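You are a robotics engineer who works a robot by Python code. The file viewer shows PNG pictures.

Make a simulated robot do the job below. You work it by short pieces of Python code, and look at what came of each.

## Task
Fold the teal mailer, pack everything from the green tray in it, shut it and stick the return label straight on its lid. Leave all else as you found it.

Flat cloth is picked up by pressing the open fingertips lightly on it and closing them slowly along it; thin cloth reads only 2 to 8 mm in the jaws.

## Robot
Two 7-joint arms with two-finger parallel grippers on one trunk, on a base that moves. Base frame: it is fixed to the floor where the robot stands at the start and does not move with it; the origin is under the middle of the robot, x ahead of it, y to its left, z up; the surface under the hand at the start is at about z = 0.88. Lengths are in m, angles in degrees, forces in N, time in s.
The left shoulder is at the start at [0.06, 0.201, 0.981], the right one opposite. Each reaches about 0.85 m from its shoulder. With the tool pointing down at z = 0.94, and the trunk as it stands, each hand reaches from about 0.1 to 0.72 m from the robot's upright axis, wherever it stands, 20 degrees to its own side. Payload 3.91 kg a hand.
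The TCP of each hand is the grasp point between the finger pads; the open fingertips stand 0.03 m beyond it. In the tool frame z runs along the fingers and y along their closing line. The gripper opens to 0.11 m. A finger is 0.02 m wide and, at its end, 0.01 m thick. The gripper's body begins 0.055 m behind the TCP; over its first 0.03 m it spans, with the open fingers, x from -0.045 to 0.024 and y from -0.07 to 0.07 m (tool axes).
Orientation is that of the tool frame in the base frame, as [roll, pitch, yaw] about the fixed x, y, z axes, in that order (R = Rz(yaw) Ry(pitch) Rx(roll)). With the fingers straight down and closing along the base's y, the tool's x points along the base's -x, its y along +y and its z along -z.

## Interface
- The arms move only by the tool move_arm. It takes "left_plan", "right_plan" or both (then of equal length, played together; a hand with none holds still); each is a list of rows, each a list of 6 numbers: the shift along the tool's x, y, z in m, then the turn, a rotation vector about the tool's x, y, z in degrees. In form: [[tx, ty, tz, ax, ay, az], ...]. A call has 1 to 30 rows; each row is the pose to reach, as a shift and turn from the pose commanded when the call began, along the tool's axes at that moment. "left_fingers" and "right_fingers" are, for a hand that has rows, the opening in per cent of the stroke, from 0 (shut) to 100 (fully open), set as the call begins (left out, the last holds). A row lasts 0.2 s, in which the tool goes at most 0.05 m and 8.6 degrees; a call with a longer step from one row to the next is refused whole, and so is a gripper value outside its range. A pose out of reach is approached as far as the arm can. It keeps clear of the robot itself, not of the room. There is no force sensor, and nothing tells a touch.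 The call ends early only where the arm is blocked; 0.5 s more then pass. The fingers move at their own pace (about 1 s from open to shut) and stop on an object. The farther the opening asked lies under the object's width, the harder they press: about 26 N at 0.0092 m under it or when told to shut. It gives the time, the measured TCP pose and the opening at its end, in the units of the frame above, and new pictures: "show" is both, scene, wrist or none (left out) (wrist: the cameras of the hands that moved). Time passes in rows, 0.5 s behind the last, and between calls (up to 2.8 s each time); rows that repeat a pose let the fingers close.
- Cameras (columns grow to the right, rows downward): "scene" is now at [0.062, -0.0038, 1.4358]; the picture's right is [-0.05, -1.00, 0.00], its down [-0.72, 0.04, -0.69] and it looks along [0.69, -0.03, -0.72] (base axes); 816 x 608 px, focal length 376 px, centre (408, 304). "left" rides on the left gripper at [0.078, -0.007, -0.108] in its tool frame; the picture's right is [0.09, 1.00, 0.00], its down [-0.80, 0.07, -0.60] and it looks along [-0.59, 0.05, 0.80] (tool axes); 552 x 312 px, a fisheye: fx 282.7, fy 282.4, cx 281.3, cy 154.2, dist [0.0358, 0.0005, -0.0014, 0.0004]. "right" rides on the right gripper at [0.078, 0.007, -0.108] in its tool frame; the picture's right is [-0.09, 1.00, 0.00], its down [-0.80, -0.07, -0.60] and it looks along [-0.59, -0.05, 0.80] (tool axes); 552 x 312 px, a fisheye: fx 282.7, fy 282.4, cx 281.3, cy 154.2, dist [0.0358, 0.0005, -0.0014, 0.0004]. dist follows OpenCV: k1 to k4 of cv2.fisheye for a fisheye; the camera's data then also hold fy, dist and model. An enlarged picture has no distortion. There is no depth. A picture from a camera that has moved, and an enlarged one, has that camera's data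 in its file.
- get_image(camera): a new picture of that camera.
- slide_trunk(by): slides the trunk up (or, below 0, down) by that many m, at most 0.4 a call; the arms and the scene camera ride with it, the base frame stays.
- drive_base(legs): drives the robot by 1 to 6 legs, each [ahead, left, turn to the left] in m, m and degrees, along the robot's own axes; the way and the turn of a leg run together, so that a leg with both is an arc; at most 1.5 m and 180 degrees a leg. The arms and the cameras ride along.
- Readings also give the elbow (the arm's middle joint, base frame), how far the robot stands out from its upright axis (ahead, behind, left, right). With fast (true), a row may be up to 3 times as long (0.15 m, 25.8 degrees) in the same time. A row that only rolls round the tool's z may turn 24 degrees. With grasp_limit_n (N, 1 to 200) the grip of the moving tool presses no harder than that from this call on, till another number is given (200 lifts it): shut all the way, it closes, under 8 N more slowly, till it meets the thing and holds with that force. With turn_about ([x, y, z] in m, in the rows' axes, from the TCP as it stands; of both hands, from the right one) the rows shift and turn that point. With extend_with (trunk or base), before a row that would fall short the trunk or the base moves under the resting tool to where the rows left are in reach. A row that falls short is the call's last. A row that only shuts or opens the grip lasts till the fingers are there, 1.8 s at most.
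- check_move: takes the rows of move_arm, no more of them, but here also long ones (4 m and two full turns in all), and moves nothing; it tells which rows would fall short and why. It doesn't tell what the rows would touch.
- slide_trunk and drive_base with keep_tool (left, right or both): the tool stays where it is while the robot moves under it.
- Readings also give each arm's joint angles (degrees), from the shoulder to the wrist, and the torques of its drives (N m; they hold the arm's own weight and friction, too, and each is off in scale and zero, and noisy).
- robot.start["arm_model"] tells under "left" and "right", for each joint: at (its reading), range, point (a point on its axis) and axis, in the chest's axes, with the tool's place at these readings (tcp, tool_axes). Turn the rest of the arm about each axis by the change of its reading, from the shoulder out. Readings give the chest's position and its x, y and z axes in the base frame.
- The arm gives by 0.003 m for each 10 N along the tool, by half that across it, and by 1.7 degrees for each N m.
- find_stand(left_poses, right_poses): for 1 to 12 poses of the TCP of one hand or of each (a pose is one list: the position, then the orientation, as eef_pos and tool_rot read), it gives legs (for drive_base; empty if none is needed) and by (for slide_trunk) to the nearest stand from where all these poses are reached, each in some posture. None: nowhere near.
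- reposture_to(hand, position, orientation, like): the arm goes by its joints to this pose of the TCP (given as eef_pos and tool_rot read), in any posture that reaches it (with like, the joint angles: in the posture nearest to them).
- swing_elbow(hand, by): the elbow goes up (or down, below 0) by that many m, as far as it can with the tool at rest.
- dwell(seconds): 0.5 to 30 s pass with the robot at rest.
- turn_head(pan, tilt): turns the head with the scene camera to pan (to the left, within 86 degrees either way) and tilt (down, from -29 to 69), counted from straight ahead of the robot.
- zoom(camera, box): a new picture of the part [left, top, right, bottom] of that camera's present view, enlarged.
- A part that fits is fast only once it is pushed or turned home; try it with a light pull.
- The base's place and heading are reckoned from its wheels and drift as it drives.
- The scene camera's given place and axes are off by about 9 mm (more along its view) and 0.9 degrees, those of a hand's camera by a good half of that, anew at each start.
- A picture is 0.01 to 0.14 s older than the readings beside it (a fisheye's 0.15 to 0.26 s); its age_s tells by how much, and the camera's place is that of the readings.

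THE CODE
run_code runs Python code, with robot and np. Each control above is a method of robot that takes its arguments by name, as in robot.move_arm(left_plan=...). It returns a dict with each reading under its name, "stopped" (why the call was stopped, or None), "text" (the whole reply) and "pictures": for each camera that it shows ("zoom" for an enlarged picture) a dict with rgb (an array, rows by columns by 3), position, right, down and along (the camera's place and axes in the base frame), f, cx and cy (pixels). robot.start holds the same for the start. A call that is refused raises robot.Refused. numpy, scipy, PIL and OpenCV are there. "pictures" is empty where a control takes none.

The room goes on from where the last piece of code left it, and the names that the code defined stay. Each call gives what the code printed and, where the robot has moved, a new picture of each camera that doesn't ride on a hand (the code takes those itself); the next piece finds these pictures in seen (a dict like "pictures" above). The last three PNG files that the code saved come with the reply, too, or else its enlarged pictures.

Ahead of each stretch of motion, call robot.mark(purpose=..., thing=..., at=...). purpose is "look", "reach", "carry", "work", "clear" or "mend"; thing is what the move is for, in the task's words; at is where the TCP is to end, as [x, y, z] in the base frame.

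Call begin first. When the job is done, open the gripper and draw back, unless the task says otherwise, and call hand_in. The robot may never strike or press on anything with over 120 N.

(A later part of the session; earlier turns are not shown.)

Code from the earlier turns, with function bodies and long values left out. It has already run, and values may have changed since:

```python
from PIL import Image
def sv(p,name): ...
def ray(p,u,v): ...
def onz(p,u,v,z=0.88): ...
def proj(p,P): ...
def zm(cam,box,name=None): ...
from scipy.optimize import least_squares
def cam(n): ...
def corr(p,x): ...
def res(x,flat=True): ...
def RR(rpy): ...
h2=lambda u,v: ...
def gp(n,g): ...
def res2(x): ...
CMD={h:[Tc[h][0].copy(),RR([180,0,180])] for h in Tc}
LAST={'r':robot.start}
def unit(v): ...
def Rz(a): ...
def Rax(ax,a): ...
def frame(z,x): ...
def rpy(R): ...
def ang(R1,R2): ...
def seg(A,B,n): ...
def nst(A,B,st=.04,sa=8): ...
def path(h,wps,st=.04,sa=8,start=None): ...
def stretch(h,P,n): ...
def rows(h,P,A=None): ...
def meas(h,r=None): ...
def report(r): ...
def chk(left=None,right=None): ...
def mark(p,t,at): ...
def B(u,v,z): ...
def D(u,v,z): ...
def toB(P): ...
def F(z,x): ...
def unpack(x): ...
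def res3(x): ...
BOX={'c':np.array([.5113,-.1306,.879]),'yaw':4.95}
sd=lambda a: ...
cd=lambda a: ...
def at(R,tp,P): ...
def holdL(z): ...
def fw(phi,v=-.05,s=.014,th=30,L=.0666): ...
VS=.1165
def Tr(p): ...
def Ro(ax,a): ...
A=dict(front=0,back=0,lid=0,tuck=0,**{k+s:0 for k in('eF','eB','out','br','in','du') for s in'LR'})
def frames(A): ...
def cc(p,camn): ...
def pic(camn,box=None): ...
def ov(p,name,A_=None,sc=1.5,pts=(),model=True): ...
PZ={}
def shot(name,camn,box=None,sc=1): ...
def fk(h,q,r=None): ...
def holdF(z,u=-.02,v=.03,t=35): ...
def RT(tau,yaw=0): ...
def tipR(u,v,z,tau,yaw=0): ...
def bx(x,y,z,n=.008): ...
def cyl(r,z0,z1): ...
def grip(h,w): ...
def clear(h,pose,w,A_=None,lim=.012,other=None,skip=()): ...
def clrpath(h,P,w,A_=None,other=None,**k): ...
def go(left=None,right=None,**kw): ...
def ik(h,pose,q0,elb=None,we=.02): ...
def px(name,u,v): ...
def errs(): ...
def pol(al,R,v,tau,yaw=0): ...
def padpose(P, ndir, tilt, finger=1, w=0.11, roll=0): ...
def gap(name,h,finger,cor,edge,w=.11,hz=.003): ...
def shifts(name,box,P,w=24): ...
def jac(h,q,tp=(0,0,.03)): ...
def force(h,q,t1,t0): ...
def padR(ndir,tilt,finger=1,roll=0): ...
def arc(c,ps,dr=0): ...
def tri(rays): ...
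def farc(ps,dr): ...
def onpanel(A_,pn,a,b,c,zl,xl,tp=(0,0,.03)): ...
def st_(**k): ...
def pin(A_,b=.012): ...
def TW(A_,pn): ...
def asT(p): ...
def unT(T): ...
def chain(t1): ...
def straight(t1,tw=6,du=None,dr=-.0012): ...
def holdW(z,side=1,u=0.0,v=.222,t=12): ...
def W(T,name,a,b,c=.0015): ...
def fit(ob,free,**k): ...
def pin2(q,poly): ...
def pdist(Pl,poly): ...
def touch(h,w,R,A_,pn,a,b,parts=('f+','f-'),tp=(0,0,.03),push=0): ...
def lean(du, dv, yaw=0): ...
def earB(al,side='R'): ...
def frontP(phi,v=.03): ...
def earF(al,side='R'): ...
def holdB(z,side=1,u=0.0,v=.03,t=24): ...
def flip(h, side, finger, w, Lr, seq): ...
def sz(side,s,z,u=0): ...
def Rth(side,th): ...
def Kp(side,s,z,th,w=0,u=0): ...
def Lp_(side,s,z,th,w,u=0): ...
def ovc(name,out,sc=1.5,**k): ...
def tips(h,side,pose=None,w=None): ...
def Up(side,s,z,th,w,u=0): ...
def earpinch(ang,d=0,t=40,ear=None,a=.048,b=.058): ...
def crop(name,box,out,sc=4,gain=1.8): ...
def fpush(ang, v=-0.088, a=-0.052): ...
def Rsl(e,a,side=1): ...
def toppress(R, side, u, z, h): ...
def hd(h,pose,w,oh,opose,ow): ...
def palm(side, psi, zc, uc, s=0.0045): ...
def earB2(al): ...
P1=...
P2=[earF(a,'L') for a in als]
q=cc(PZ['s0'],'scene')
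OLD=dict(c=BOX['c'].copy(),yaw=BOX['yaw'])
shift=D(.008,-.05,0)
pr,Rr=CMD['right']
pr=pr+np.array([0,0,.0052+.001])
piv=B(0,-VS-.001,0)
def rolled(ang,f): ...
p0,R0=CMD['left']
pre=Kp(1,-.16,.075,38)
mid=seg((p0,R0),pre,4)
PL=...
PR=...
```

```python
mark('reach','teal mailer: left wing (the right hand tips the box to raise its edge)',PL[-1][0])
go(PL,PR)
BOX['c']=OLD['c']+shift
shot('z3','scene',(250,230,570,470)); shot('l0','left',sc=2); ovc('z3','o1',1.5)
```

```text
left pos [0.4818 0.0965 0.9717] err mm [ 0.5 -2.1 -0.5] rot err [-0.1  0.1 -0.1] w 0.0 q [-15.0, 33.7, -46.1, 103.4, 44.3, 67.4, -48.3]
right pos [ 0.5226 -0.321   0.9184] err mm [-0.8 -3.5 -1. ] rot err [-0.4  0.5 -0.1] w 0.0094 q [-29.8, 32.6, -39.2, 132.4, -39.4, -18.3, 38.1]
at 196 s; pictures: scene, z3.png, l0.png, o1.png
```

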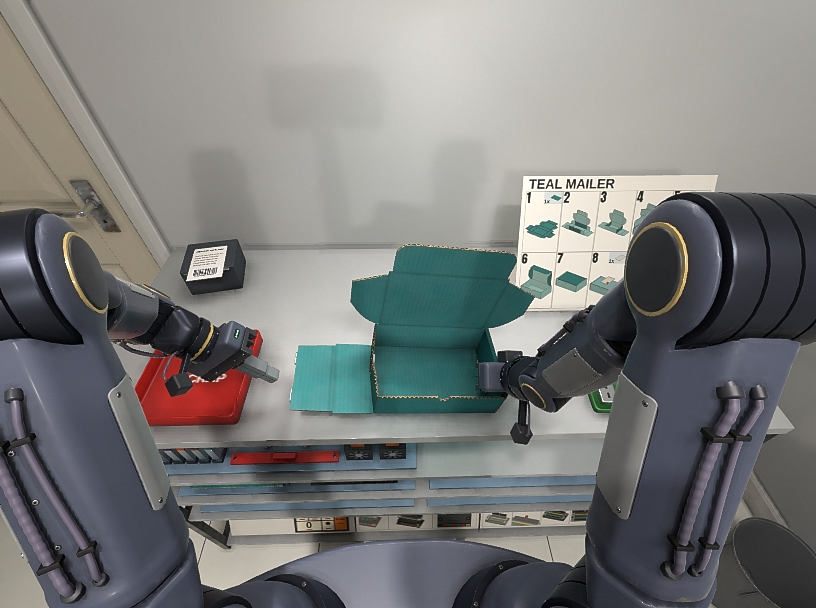

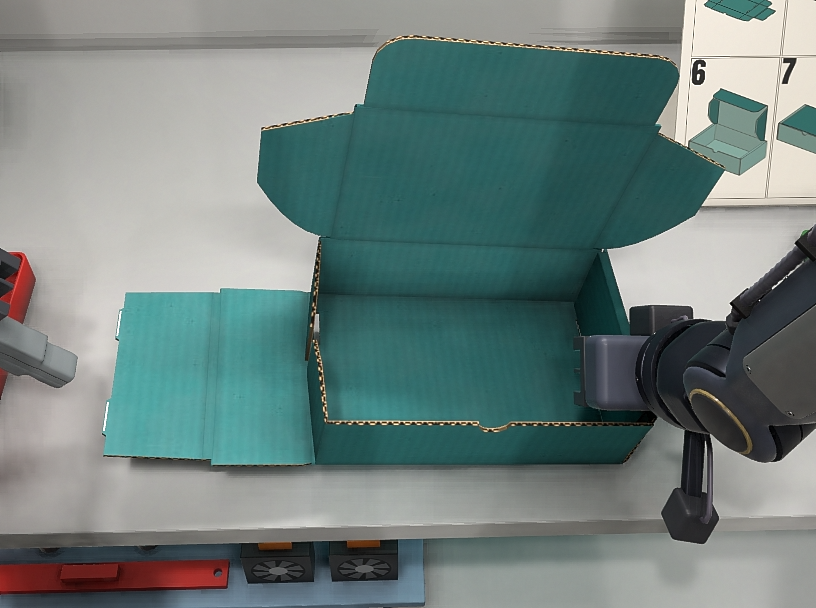

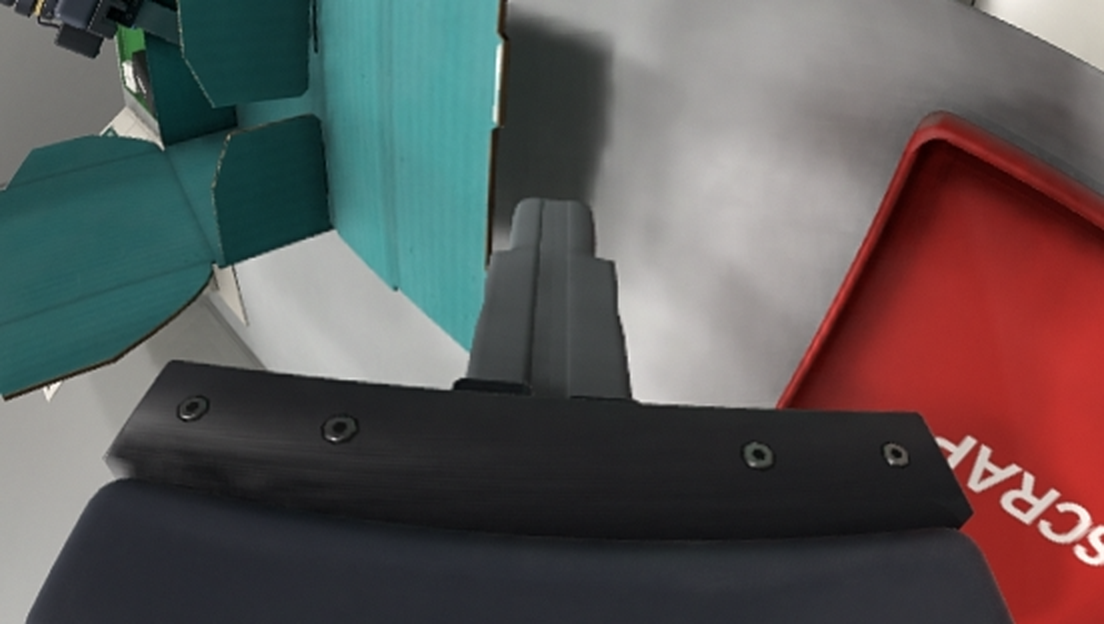

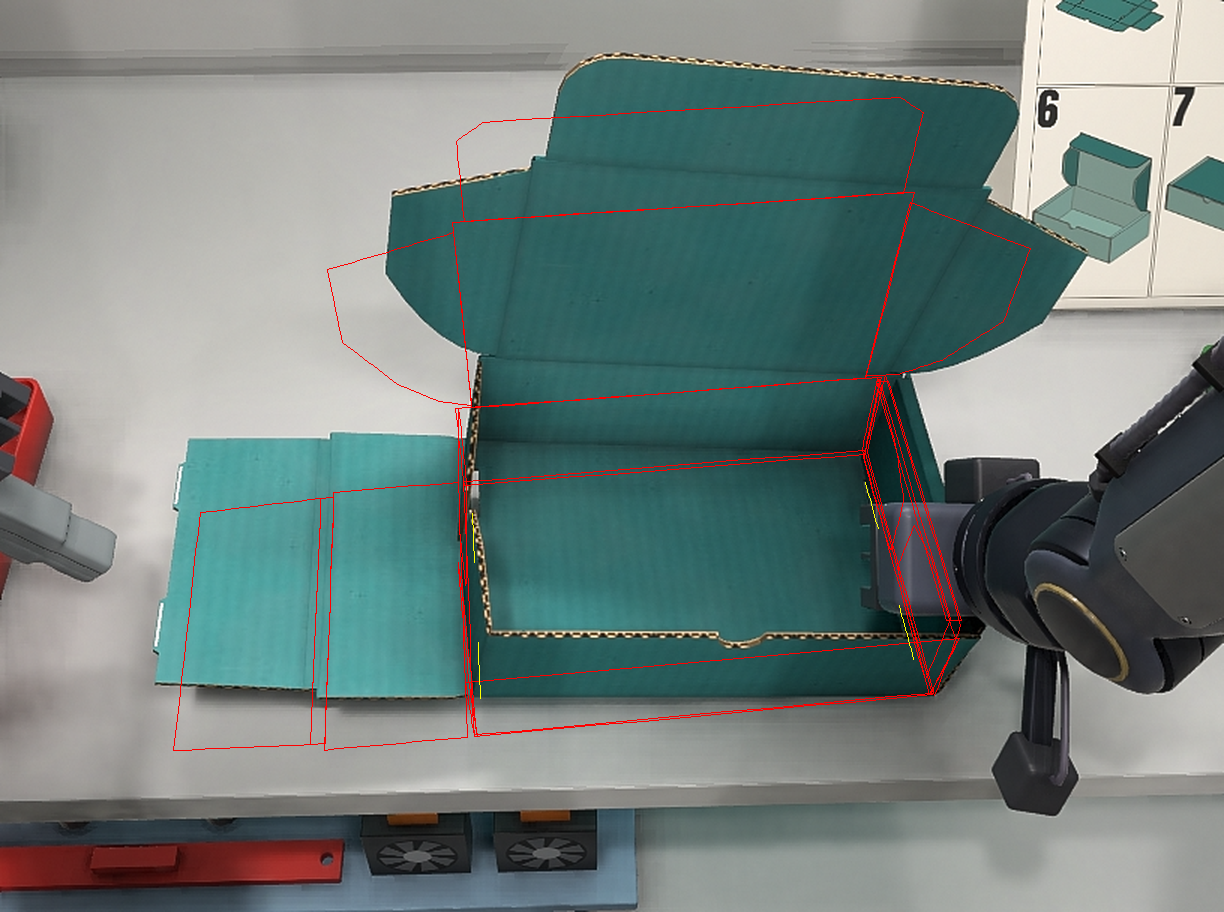

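```python
def tri2(a,ua,b,ub):
    qa=cc(PZ[a],PZ[a]['cam']); qb=cc(PZ[b],PZ[b]['cam']); sa=PZ[a]['sc']; sb=PZ[b]['sc']
    o1,d1=ray(qa,(ua[0]+.5)/sa-.5,(ua[1]+.5)/sa-.5); o2,d2=ray(qb,(ub[0]+.5)/sb-.5,(ub[1]+.5)/sb-.5)
    t=np.linalg.lstsq(np.c_[d1,-d2],o2-o1,rcond=None)[0]; P1=o1+t[0]*d1; P2=o2+t[1]*d2
    return (P1+P2)/2,np.linalg.norm(P1-P2)
for ua,ub in(((109,401),(494,128)),((105,437),(500,36)),((221,289),(398,290))):
    P,g=tri2('z3',ua,'l0',ub); print(np.round(toB(P),4),round(g*1000,1))
```

```text
[-0.0208  0.2539  0.0629] 3.1
[-0.0481  0.2536  0.0617] 3.7
[0.08   0.1803 0.0494] 0.5
at 196 s; pictures: none, as the robot has not moved
```

```python
uL=.003
PL=[Kp(1,-.155,.058,44,u=uL),Kp(1,-.146,.049,49,u=uL),Kp(1,-.135,.0475,50,u=uL),Kp(1,-.126,.047,50,u=uL),Kp(1,-.120,.047,50,u=uL),Kp(1,-.114,.046,49,u=uL),Kp(1,-.109,.045,48,u=uL),Kp(1,-.106,.045,48,u=uL),Kp(1,-.105,.045,48,u=uL)]
flat=rolled(0,1)
PR=[tuple(CMD['right'])]*4+[rolled(7.5,1),rolled(4.5,1),rolled(1.5,1),(flat[0]-[0,0,.002],flat[1]),(flat[0]-[0,0,.007],flat[1])]
chk(PL,PR)
mark('work','teal mailer: lift the left wing',PL[-1][0])
go(PL,PR)
shot('z3','scene',(250,230,570,470)); shot('l0','left',sc=2); A.update(outL=14,brL=6,inL=6); ovc('z3','o1',1.5); ovc('l0','o2',2)
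```

```text
every row is in reach
left pos [0.4905 0.0462 0.9374] err mm [-0.9 -0.9  0.1] rot err [-0.2 -0.  -0.4] w 0.0 q [-9.4, 40.8, -37.6, 105.2, 56.1, 67.1, -56.6]
right pos [ 0.5217 -0.3127  0.9171] err mm [-0.8 -2.   5.7] rot err [-0.4  1.1 -0.4] w 0.0094 q [-45.6, 40.4, -49.7, 132.2, -27.2, -15.7, 32.8]
at 198 s; pictures: scene, l0.png, o1.png, o2.png
```

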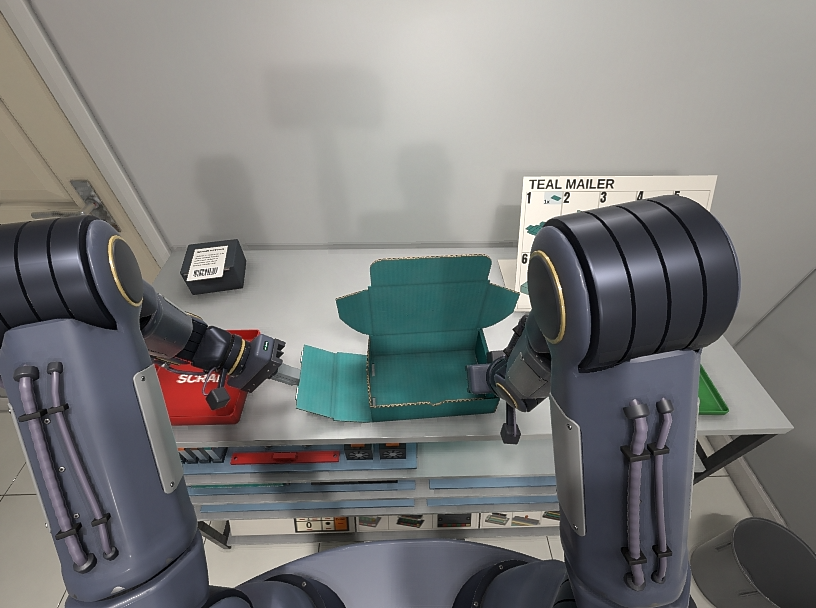

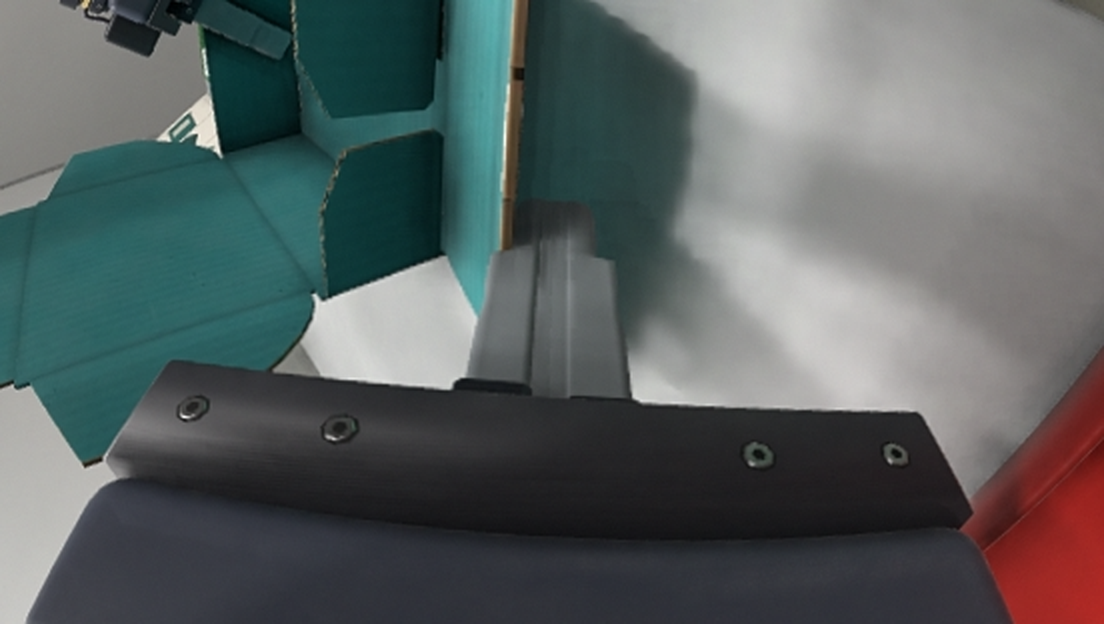

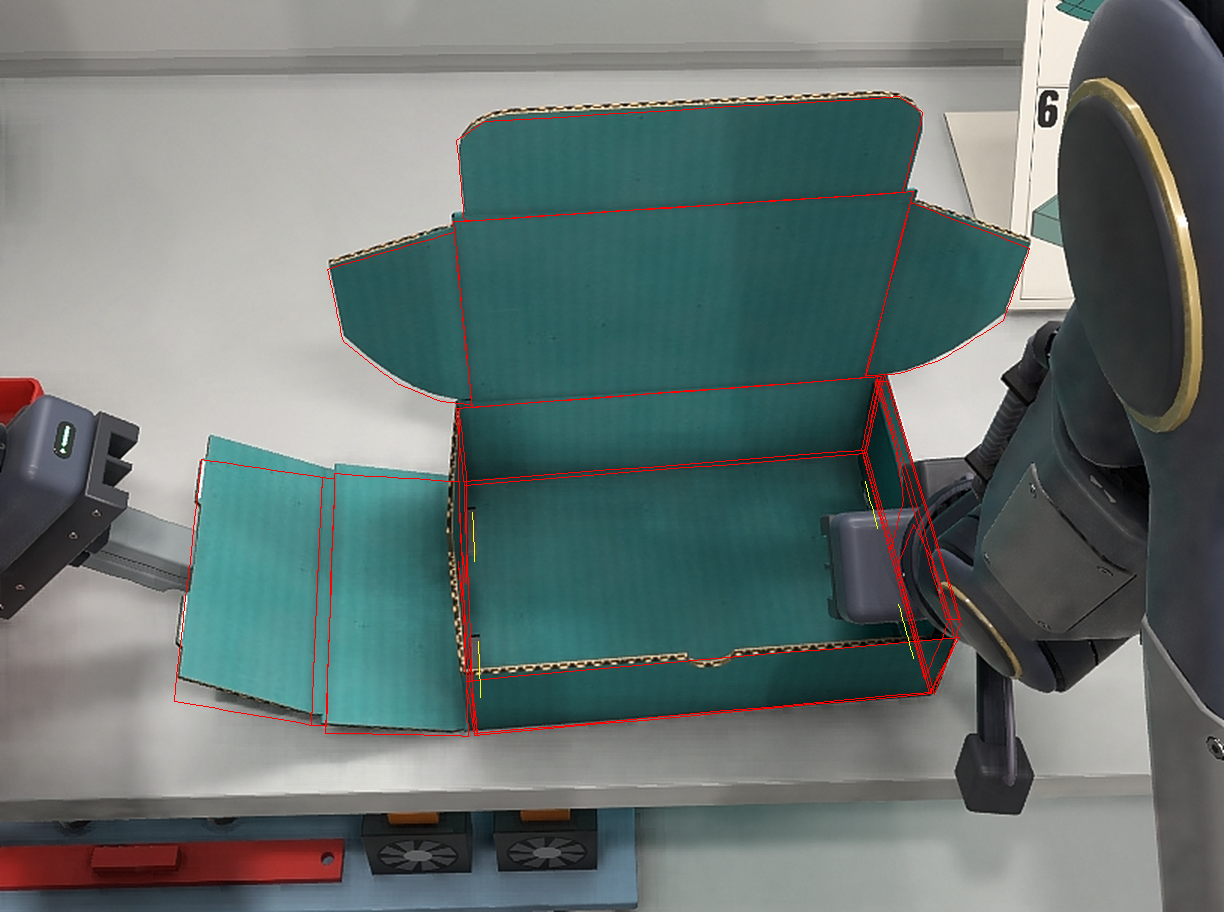

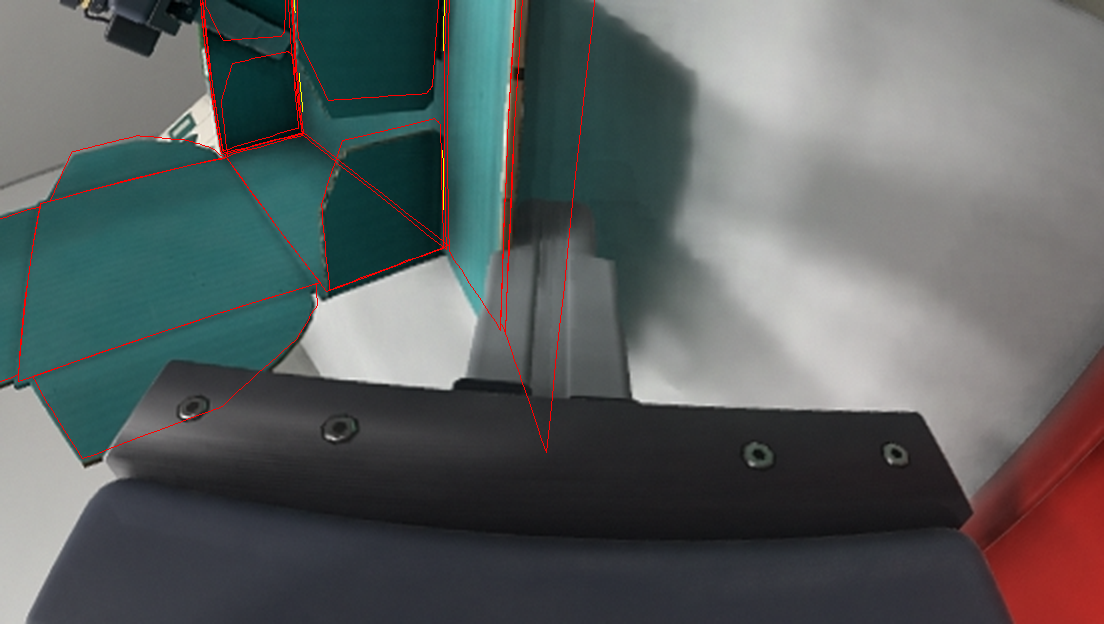

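```python
fit([('z3','front',0,-.1134,931/1.5,694/1.5,-1),('z3','front',0,.1134,474/1.5,733/1.5,-1),('z3','front',-.0666,.1134,464/1.5,673/1.5),('z3','front',-.0666,None,880/1.5,642/1.5),('z3','inL',-.0682,.065,178/1.5,678/1.5),('z3','inL',.0682,.065,210/1.5,436/1.5),('z3','outL',.075,.0685,335/1.5,464/1.5),('z3','base',.0735,None,700/1.5,466/1.5,1),('z3','back',.0666,None,600/1.5,396/1.5,1),
('z3','lid',.144,None,600/1.5,207/1.5,1),('l0','eBL',.049,.0693,343,151),('l0','eFL',-.049,.0693,329,116),('l0','eBL',.002,0,444,256),('l0','eBL',.0645,0,324,298),('z3','eBL',.0615,.044,450/1.5,500/1.5),('z3','eFL',-.0615,.044,452/1.5,570/1.5)],['front','back','lid','eBL','eFL','outL','inL'])
uL=0
S1=[Kp(1,*a,u=uL) for a in[(-.098,.05,51),(-.09,.057,54),(-.082,.064,57)]]
S2=[Kp(1,-r*cd(a),r*sd(a),t,.056,u=uL) for r,a,t in[(.1035,42,58),(.103,48,59),(.102,55,60),(.102,63,60),(.102,71,60),(.102,79,60),(.102,87,59),(.102,95,57),(.102,101,53)]]+[Up(1,.025,.092,46,.056),Up(1,.0275,.087,38,.056)]
def lowv(pose,w,h='left'):
    Q=toB(np.vstack(list(grip(h,w).values()))@pose[1].T+pose[0]); m=Q[:,1]>.335
    return (round(float(Q[m,2].min()),3) if m.any() else None, round(float(Q[:,2].min()),3))
for p_ in S1: print(lowv(p_,0))
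for p_ in S2: print(lowv(p_,.056),tips('left',1,p_,.056),{k:v for k,v in clear('left',p_,.056).items() if 'du' in k or 'lid' in k})
chk(S1+S2,None)
```

```text
shift mm,deg [ 2.9  1.  -0.8] {'front': 85.1, 'back': 91.9, 'lid': -0.1, 'eBL': 84.8, 'eFL': 85.5, 'outL': 15.3, 'inL': 12.8} res mm [-1.6  0.8 -1.7 -1.  -1.  -1.6  1.7  0.6 -0.3  0.   0.8  0.7 -0.3  2.8 -1.3 -0.   5.6 -2.3  2.2 -0.5 -0.3 -0.4  2.7 -3.4  2.  -9.6  2.1  9.2]
{'c': array([ 0.5257, -0.2004,  0.8797]), 'yaw': 7.055443304867223}
(0.058, 0.034)
(0.058, 0.041)
(0.066, 0.047)
(0.038, 0.005) [array([-0.    , -0.0822,  0.0608]), array([-0.    , -0.1119,  0.0133])] {}
(0.049, 0.011) [array([-0.    , -0.0741,  0.068 ]), array([-0.    , -0.1029,  0.02  ])] {}
(0.06, 0.018) [array([-0.    , -0.0635,  0.0749]), array([-0.    , -0.0915,  0.0264])] {}
(0.074, 0.025) [array([ 0.    , -0.0513,  0.0822]), array([ 0.    , -0.0793,  0.0337])] {}
(0.117, 0.031) [array([-0.    , -0.0382,  0.0878]), array([-0.    , -0.0662,  0.0393])] {}
(0.127, 0.034) [array([ 0.    , -0.0245,  0.0915]), array([ 0.    , -0.0525,  0.043 ])] {}
(0.134, 0.037) [array([-0.    , -0.0105,  0.0933]), array([-0.    , -0.0393,  0.0453])] {}
(0.148, 0.038) [array([0.    , 0.0034, 0.0932]), array([ 0.    , -0.0271,  0.0463])] {}
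(0.177, 0.039) [array([0.    , 0.0134, 0.0921]), array([ 0.    , -0.0203,  0.0474])] {}
(0.223, 0.045) [array([-0.   ,  0.025,  0.092]), array([-0.    , -0.0139,  0.0517])] {}
(None, 0.046) [array([-0.    ,  0.0275,  0.087 ]), array([-0.    , -0.0166,  0.0525])] {}
every row is in reach
at 198 s; pictures: scene
```

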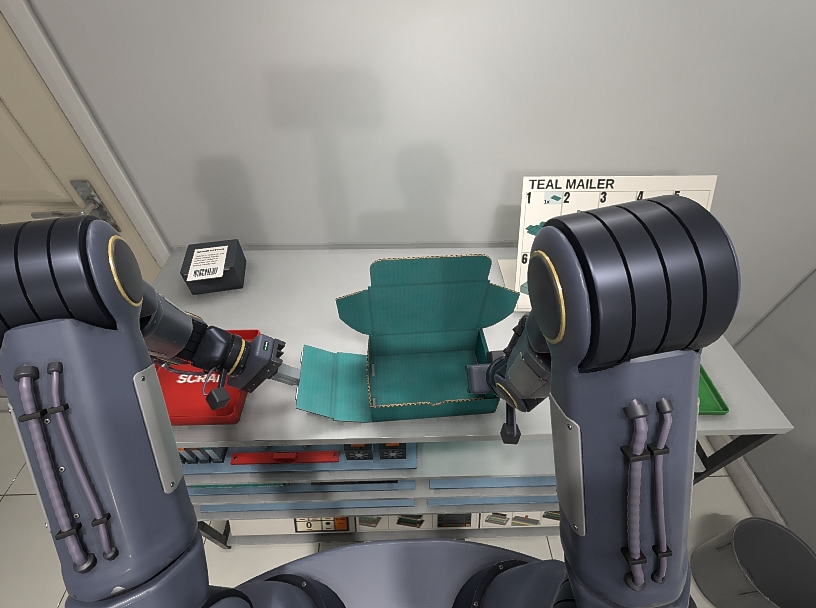

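```python
def fit6(ob,free,apply=True,tilt=True):
    c0=BOX['c'].copy(); y0=BOX['yaw']
    def rs(x):
        A_=dict(A); A_.update(zip(free,x[4:])); T=frames(A_); r=[]
        c=c0+np.r_[x[:2],0]/1000; R=Rz(y0+x[2]); Q=Rax((1,0,0),x[3]); pv=np.array([0,-VS,0])
        for o in ob:
            im,pn,a,b,u,v=o[:6]; p=PZ[im]; sc=p['sc']; q=cc(p,p['cam']); uv=((u+.5)/sc-.5,(v+.5)/sc-.5)
            P=c+R@(pv+Q@((T[pn]@np.array([a or 0,b or 0,(o[6] if len(o)>6 else 0)*.0015,1]))[:3]-pv))
            if a is None or b is None:
                e=R@Q@T[pn][:3,0 if a is None else 1]; o_,d=ray(q,*uv); r.append((P-o_)@unit(np.cross(d,e))*1000)
            else: r+=list((proj(q,P)[0]-uv)*np.linalg.norm(P-q['position'])/q['f']*1000)
        r+=list(x[:3]*.01)+[x[3]*(.01 if tilt else 100)]
        return np.array(r)
    s=least_squares(rs,np.r_[0,0,0,0,[A[k] for k in free]].astype(float))
    print('shift mm,yaw,roll',np.round(s.x[:4],1),{k:round(float(a),1) for k,a in zip(free,s.x[4:])},'res',np.round(s.fun[:-4],1))
    if apply: BOX['c']=c0+np.r_[s.x[:2],0]/1000; BOX['yaw']=float(y0+s.x[2]); A.update(zip(free,map(float,s.x[4:]))); print(BOX)
ob=[('z3','front',0,-.1134,931/1.5,694/1.5,-1),('z3','front',0,.1134,474/1.5,733/1.5,-1),('z3','front',-.0666,.1134,464/1.5,673/1.5),('z3','front',-.0666,None,880/1.5,642/1.5),('z3','inL',-.0682,.065,178/1.5,678/1.5),('z3','inL',.0682,.065,210/1.5,436/1.5),('z3','outL',.075,.0685,335/1.5,464/1.5),('z3','base',.0735,None,700/1.5,466/1.5,1),('z3','back',.0666,None,600/1.5,396/1.5,1),
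('z3','lid',.144,None,600/1.5,207/1.5,1),('l0','eBL',.049,.0693,343,151),('l0','eFL',-.049,.0693,329,116),('l0','eBL',.002,0,444,256),('l0','eBL',.0645,0,324,298),('l0','inR',.0682,-.065,301,134),('l0','inL',None,.065,512,150),('l0','duL',.1175,.059,86,465),('z3','duL',.1175,.059,330/1.5,263/1.5)]
fit6(ob,['front','back','lid','eBL','eFL','outL','inL','duL']); print(tips('right',-1))
```

```text
shift mm,yaw,roll [-0.2 -0.2  0.5  0.3] {'front': 85.0, 'back': 89.1, 'lid': 4.1, 'eBL': 86.9, 'eFL': 86.0, 'outL': 17.2, 'inL': 11.7, 'duL': 1.0} res [-0.9 -0.1 -0.8 -0.5  0.3  0.4  0.7  1.1 -0.1 -0.7  0.3  0.2 -0.2  3.1  1.5 -0.   0.6 -0.6  0.7 -1.6 -0.5 -0.1  2.4 -0.4 -1.  -2.5 -0.  -1.3 -0.1 -0.1 -0.9]
{'c': array([ 0.5254, -0.2007,  0.8797]), 'yaw': 7.568570411874019}
[array([-0.0017,  0.0103,  0.0125]), array([-0.0018,  0.0009,  0.0125])]
at 198 s; pictures: none, as the robot has not moved
```

```python
S1=[Kp(1,*a,u=uL) for a in[(-.098,.05,51),(-.09,.057,54),(-.082,.064,57)]]
S2=[Kp(1,-r*cd(a),r*sd(a),t,.056,u=uL) for r,a,t in[(.1035,43,58),(.103,49,59),(.102,56,60),(.102,63,60),(.102,71,60),(.102,79,60),(.102,87,59),(.102,95,57),(.102,101,53)]]+[Up(1,.025,.092,46,.056),Up(1,.0275,.087,38,.056)]
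mark('work','teal mailer: raise the left side',S2[-1][0])
go(S1,None,quiet=True,grasp_limit_n=200)
go(S2,None,lf=51)
print(tips('left',1))
A.update(outL=90,brL=28,inL=38)
shot('z3','scene',(300,290,460,440)); shot('l0','left',sc=2);  ovc('z3','o1',1.5)
```

```text
left pos [ 0.509  -0.0738  0.9743] err mm [ 0.6 -1.5  1.2] rot err [-0.3 -0.2 -0.3] w 0.0556 q [-33.3, 38.3, -37.3, 107.5, 54.2, 52.7, -34.2]
right pos [ 0.5217 -0.3125  0.9169] err mm [-0.8 -1.8  5.5] rot err [-0.3  0.9 -0.3] w 0.0094 q [-45.8, 40.7, -49.9, 132.2, -27.0, -15.8, 32.8]
[array([0.0002, 0.029 , 0.0883]), array([ 0.0006, -0.0146,  0.0538])]
at 202 s; pictures: scene, z3.png, l0.png, o1.png
```

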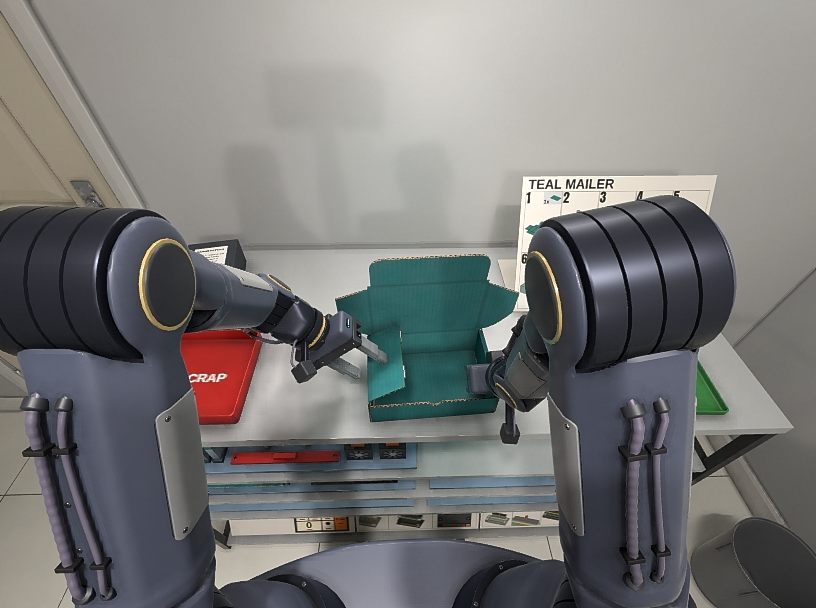

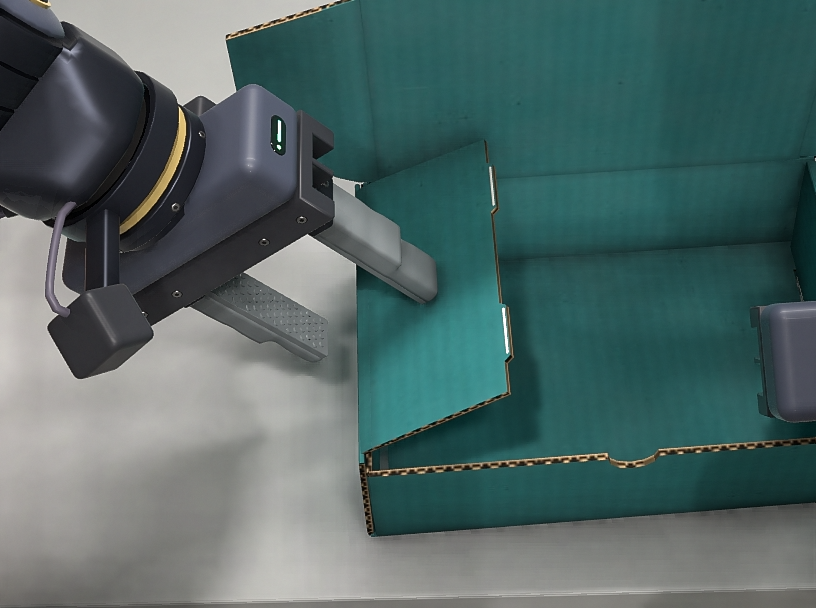

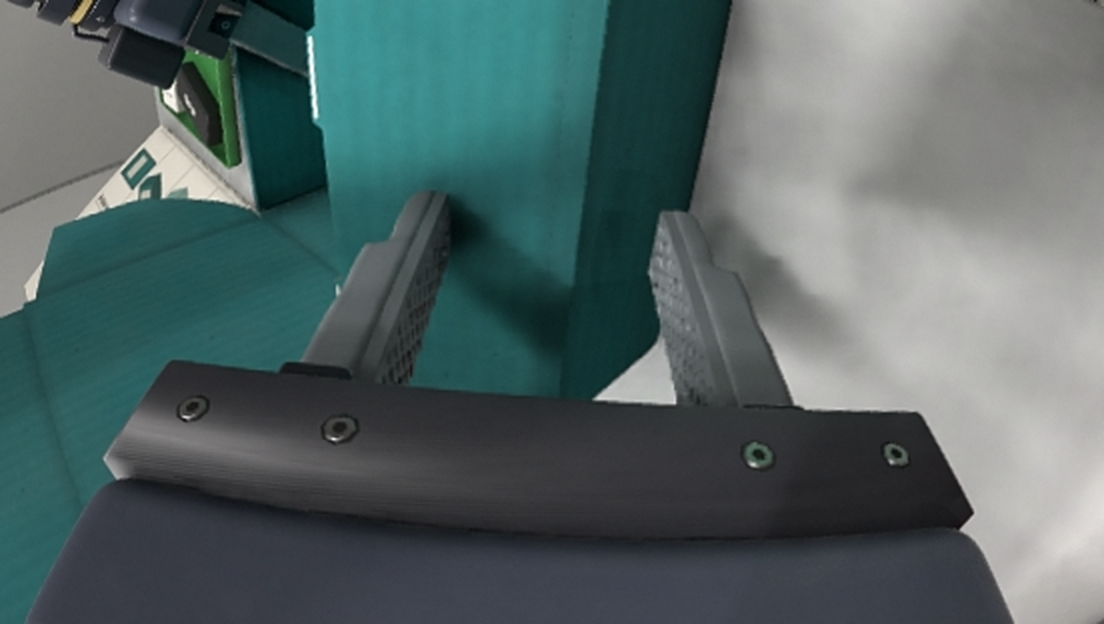

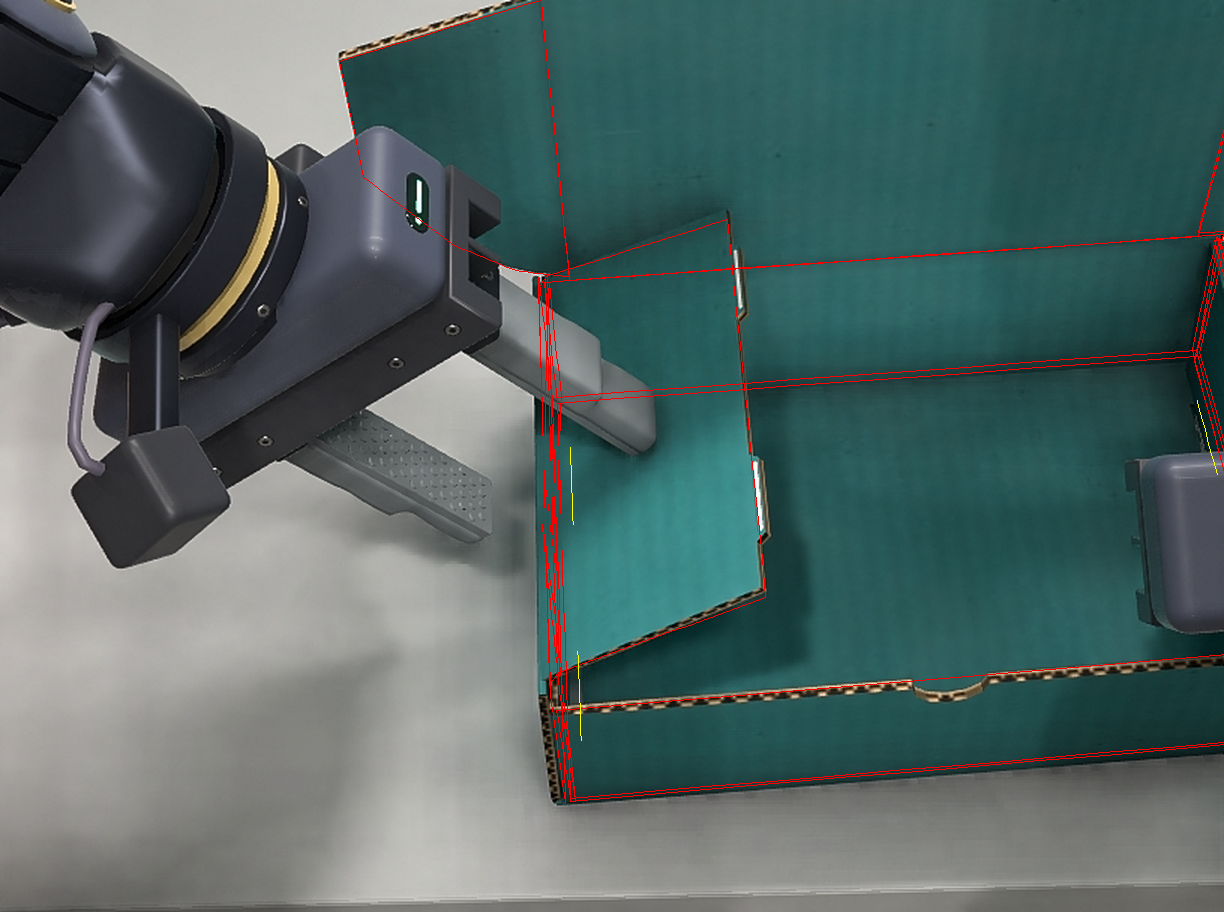

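```python
BOX['c']=BOX['c']+D(0,.002,0); print(tips('left',1))
def UL_(s,z,t,w): return Up(1,s-.0012,z-.0005,t,w)
P=[UL_(.032,.086,31,.04),UL_(.033,.081,25,.04),UL_(.0335,.075,19,.04),UL_(.033,.069,14,.04),UL_(.032,.064,10,.04)]
mark('work','teal mailer: roll the left inner wall in',P[-1][0])
go(P,None,lf=36.5)
print(tips('left',1))
shot('z3','scene',(300,290,460,440)); shot('z1','scene',(345,375,420,430)); shot('l0','left',sc=2)
```

```text
[array([0.0002, 0.031 , 0.0883]), array([ 0.0006, -0.0126,  0.0538])]
left pos [ 0.5099 -0.0915  0.9724] err mm [-0.7 -2.5  3.1] rot err [-0.4 -0.3 -0.3] w 0.04 q [-56.7, 48.3, -51.4, 101.0, 34.2, 51.7, -5.1]
right pos [ 0.5217 -0.3125  0.9169] err mm [-0.8 -1.8  5.5] rot err [-0.2  0.9 -0.4] w 0.0094 q [-45.9, 40.8, -49.8, 132.2, -26.9, -15.9, 32.9]
[array([-0.0011,  0.0333,  0.0668]), array([-0.0008, -0.006 ,  0.0596])]
at 203 s; pictures: scene, z3.png, z1.png, l0.png
```

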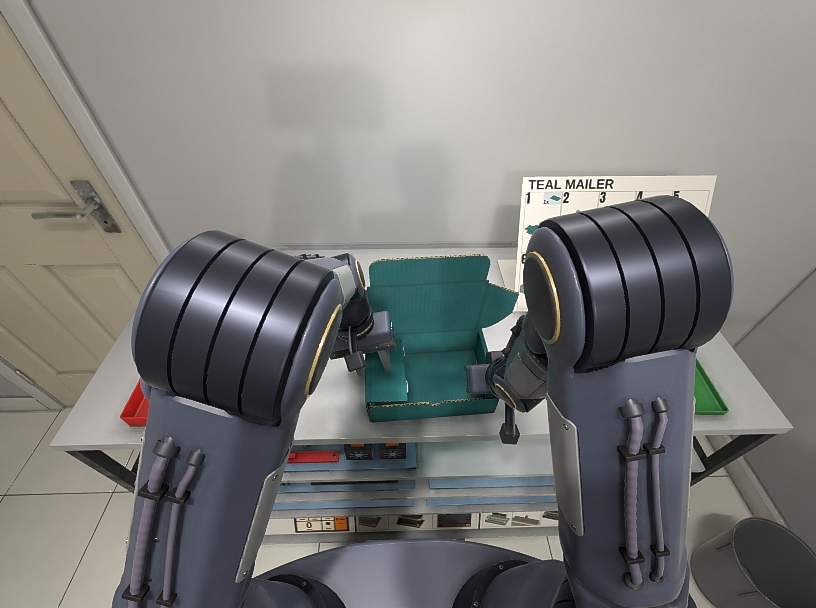

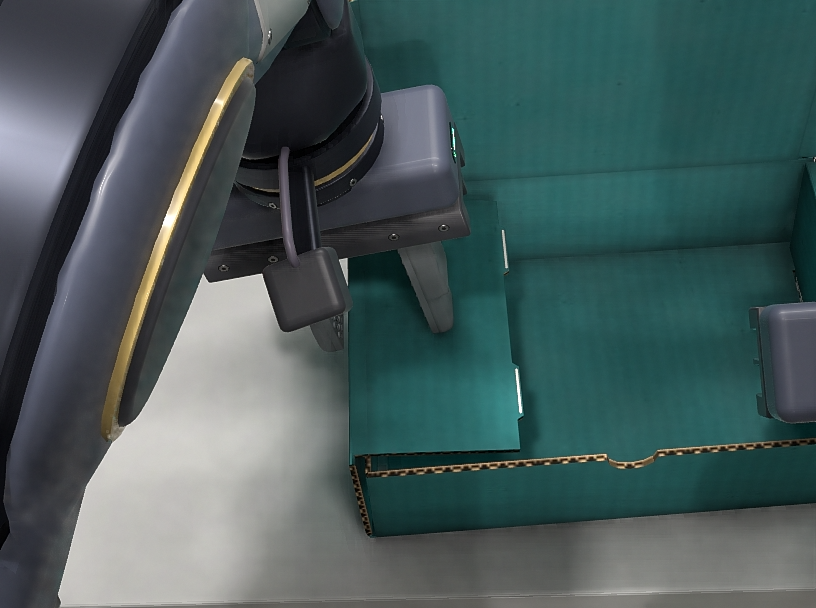

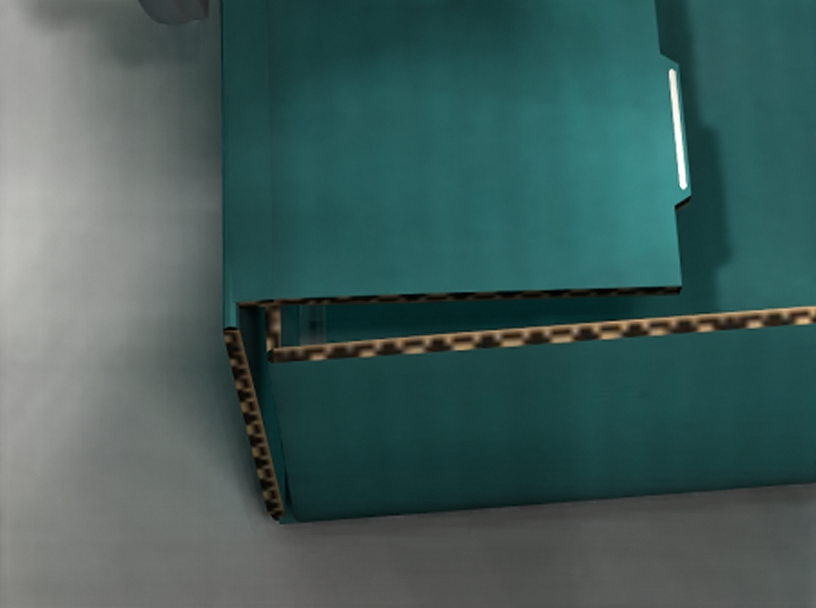

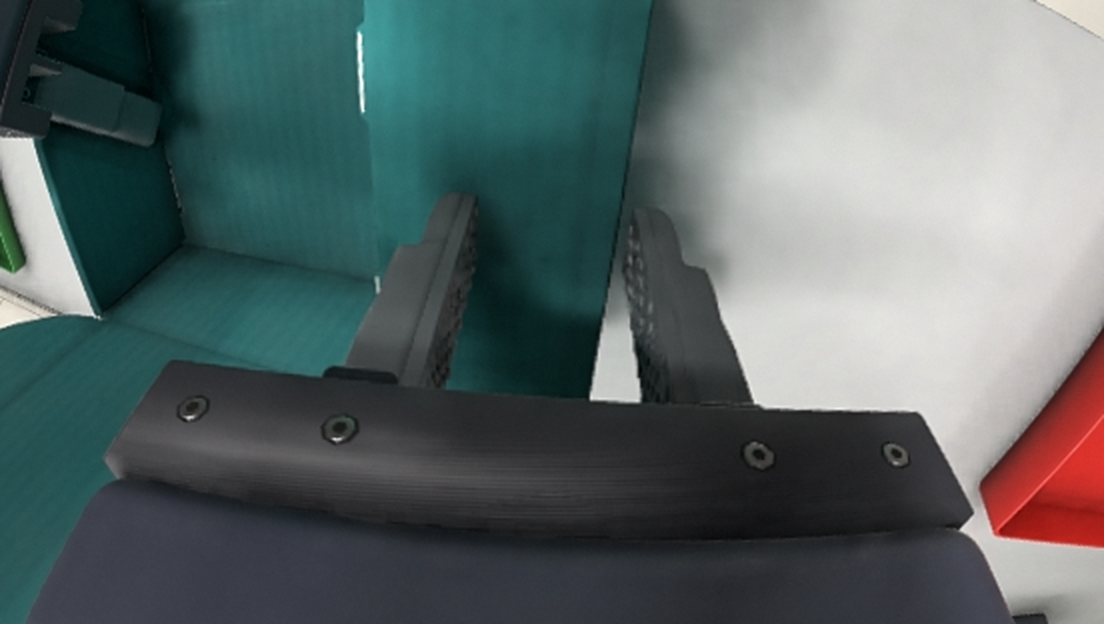

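```python
P=[Up(1,.0335,.0635,9,.0365),Up(1,.0333,.060,6,.0365),Up(1,.0328,.0555,4,.0365)]
mark('work','teal mailer: roll the left inner wall in',P[-1][0])
go(P,None,lf=33.2)
print(tips('left',1), LAST['r']['left_joint torques'])
shot('z1','scene',(345,375,420,430)); shot('l0','left',sc=2); shot('r0','right',sc=2)
```

```text
left pos [ 0.5107 -0.099   0.9663] err mm [-0.8 -3.4  2.4] rot err [-0.  -0.4 -0.3] w 0.0373 q [-60.3, 52.4, -53.4, 98.9, 31.0, 53.1, 0.1]
right pos [ 0.5217 -0.3125  0.9169] err mm [-0.8 -1.8  5.5] rot err [-0.2  0.9 -0.3] w 0.0094 q [-45.9, 40.8, -49.8, 132.2, -26.9, -15.9, 32.8]
[array([-0.0011,  0.0365,  0.058 ]), array([-0.0009, -0.0007,  0.0553])] [-2.87, -9.43, -1.31, -3.2, -0.12, 0.0, 0.13]
at 205 s; pictures: scene, z1.png, l0.png, r0.png
```

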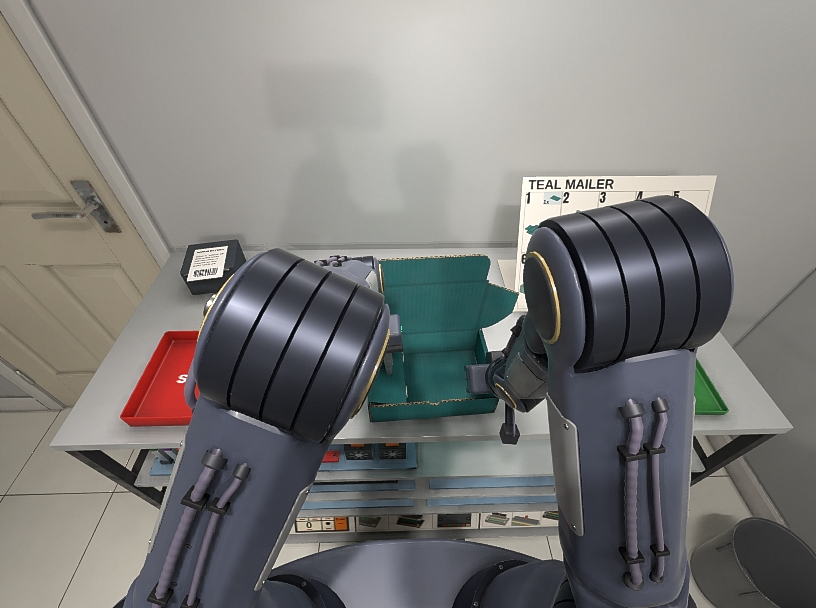

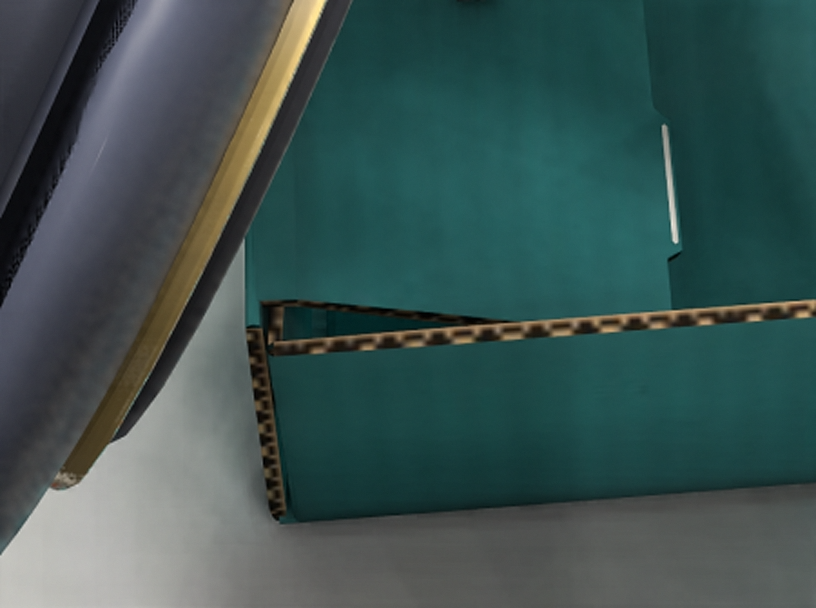

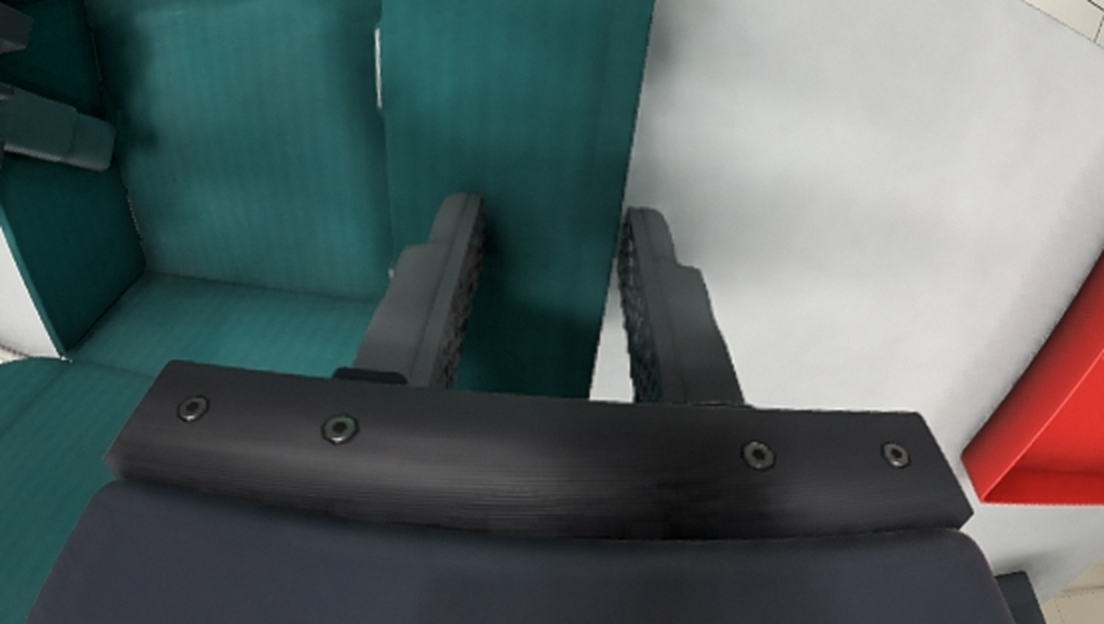

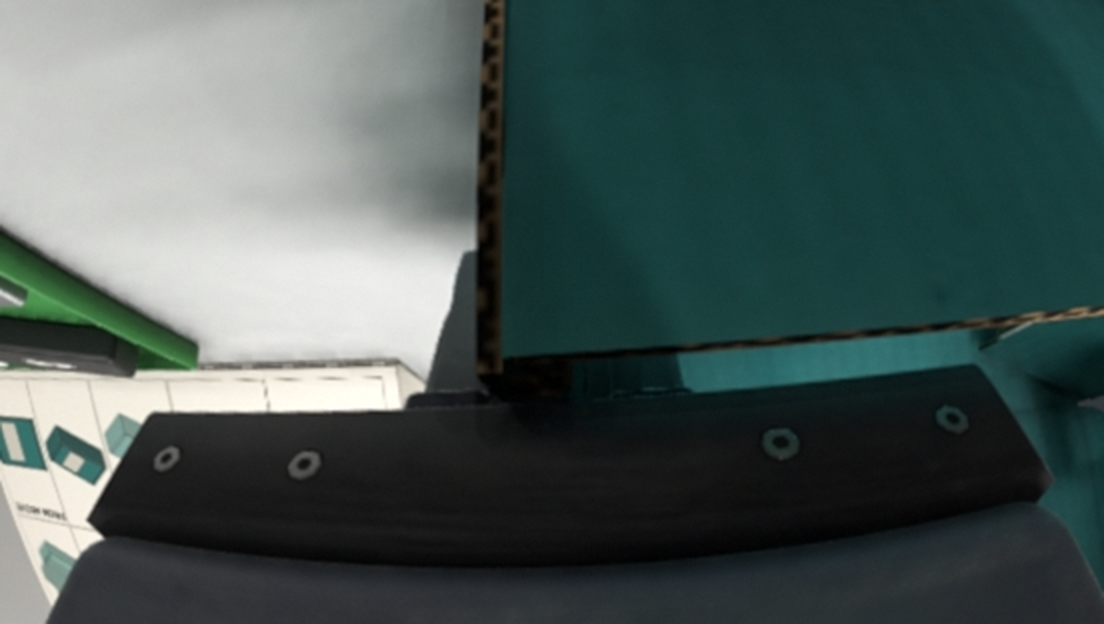

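```python
mark('work','teal mailer: press the left inner wall out against the ears',Lp_(1,-.004,.033,0,.0095)[0])
go([Lp_(1,-.0043,.049,2,.029),Lp_(1,-.0043,.0445,0,.029)],None,lf=26,quiet=True)
print(tips('left',1),LAST['r']['left_grip_width'])
go([Lp_(1,-.0043,.039,0,.0195),Lp_(1,-.0043,.035,0,.0195)],None,lf=17)
print(tips('left',1), LAST['r']['left_joint torques'])
shot('z1','scene',(345,365,430,430)); shot('l0','left',sc=2); shot('l1','left',(220,0,340,120))
```

```text
[array([-0.0017,  0.0284,  0.0472]), array([-0.0016, -0.0014,  0.047 ])] 0.0298
left pos [ 0.51   -0.0932  0.9477] err mm [-0.6 -4.6  3. ] rot err [-0.3 -0.5 -0.1] w 0.0199 q [-60.5, 55.7, -53.6, 98.9, 29.9, 51.8, 1.6]
right pos [ 0.5217 -0.3125  0.9169] err mm [-0.8 -1.8  5.5] rot err [-0.2  0.9 -0.3] w 0.0094 q [-45.8, 40.8, -49.7, 132.2, -26.9, -15.9, 32.9]
[array([-0.0009,  0.0201,  0.0381]), array([-0.0009,  0.0002,  0.0379])] [-2.38, -9.45, -1.71, -3.21, -0.21, -0.16, 0.17]
at 206 s; pictures: scene, z1.png, l0.png, l1.png
```

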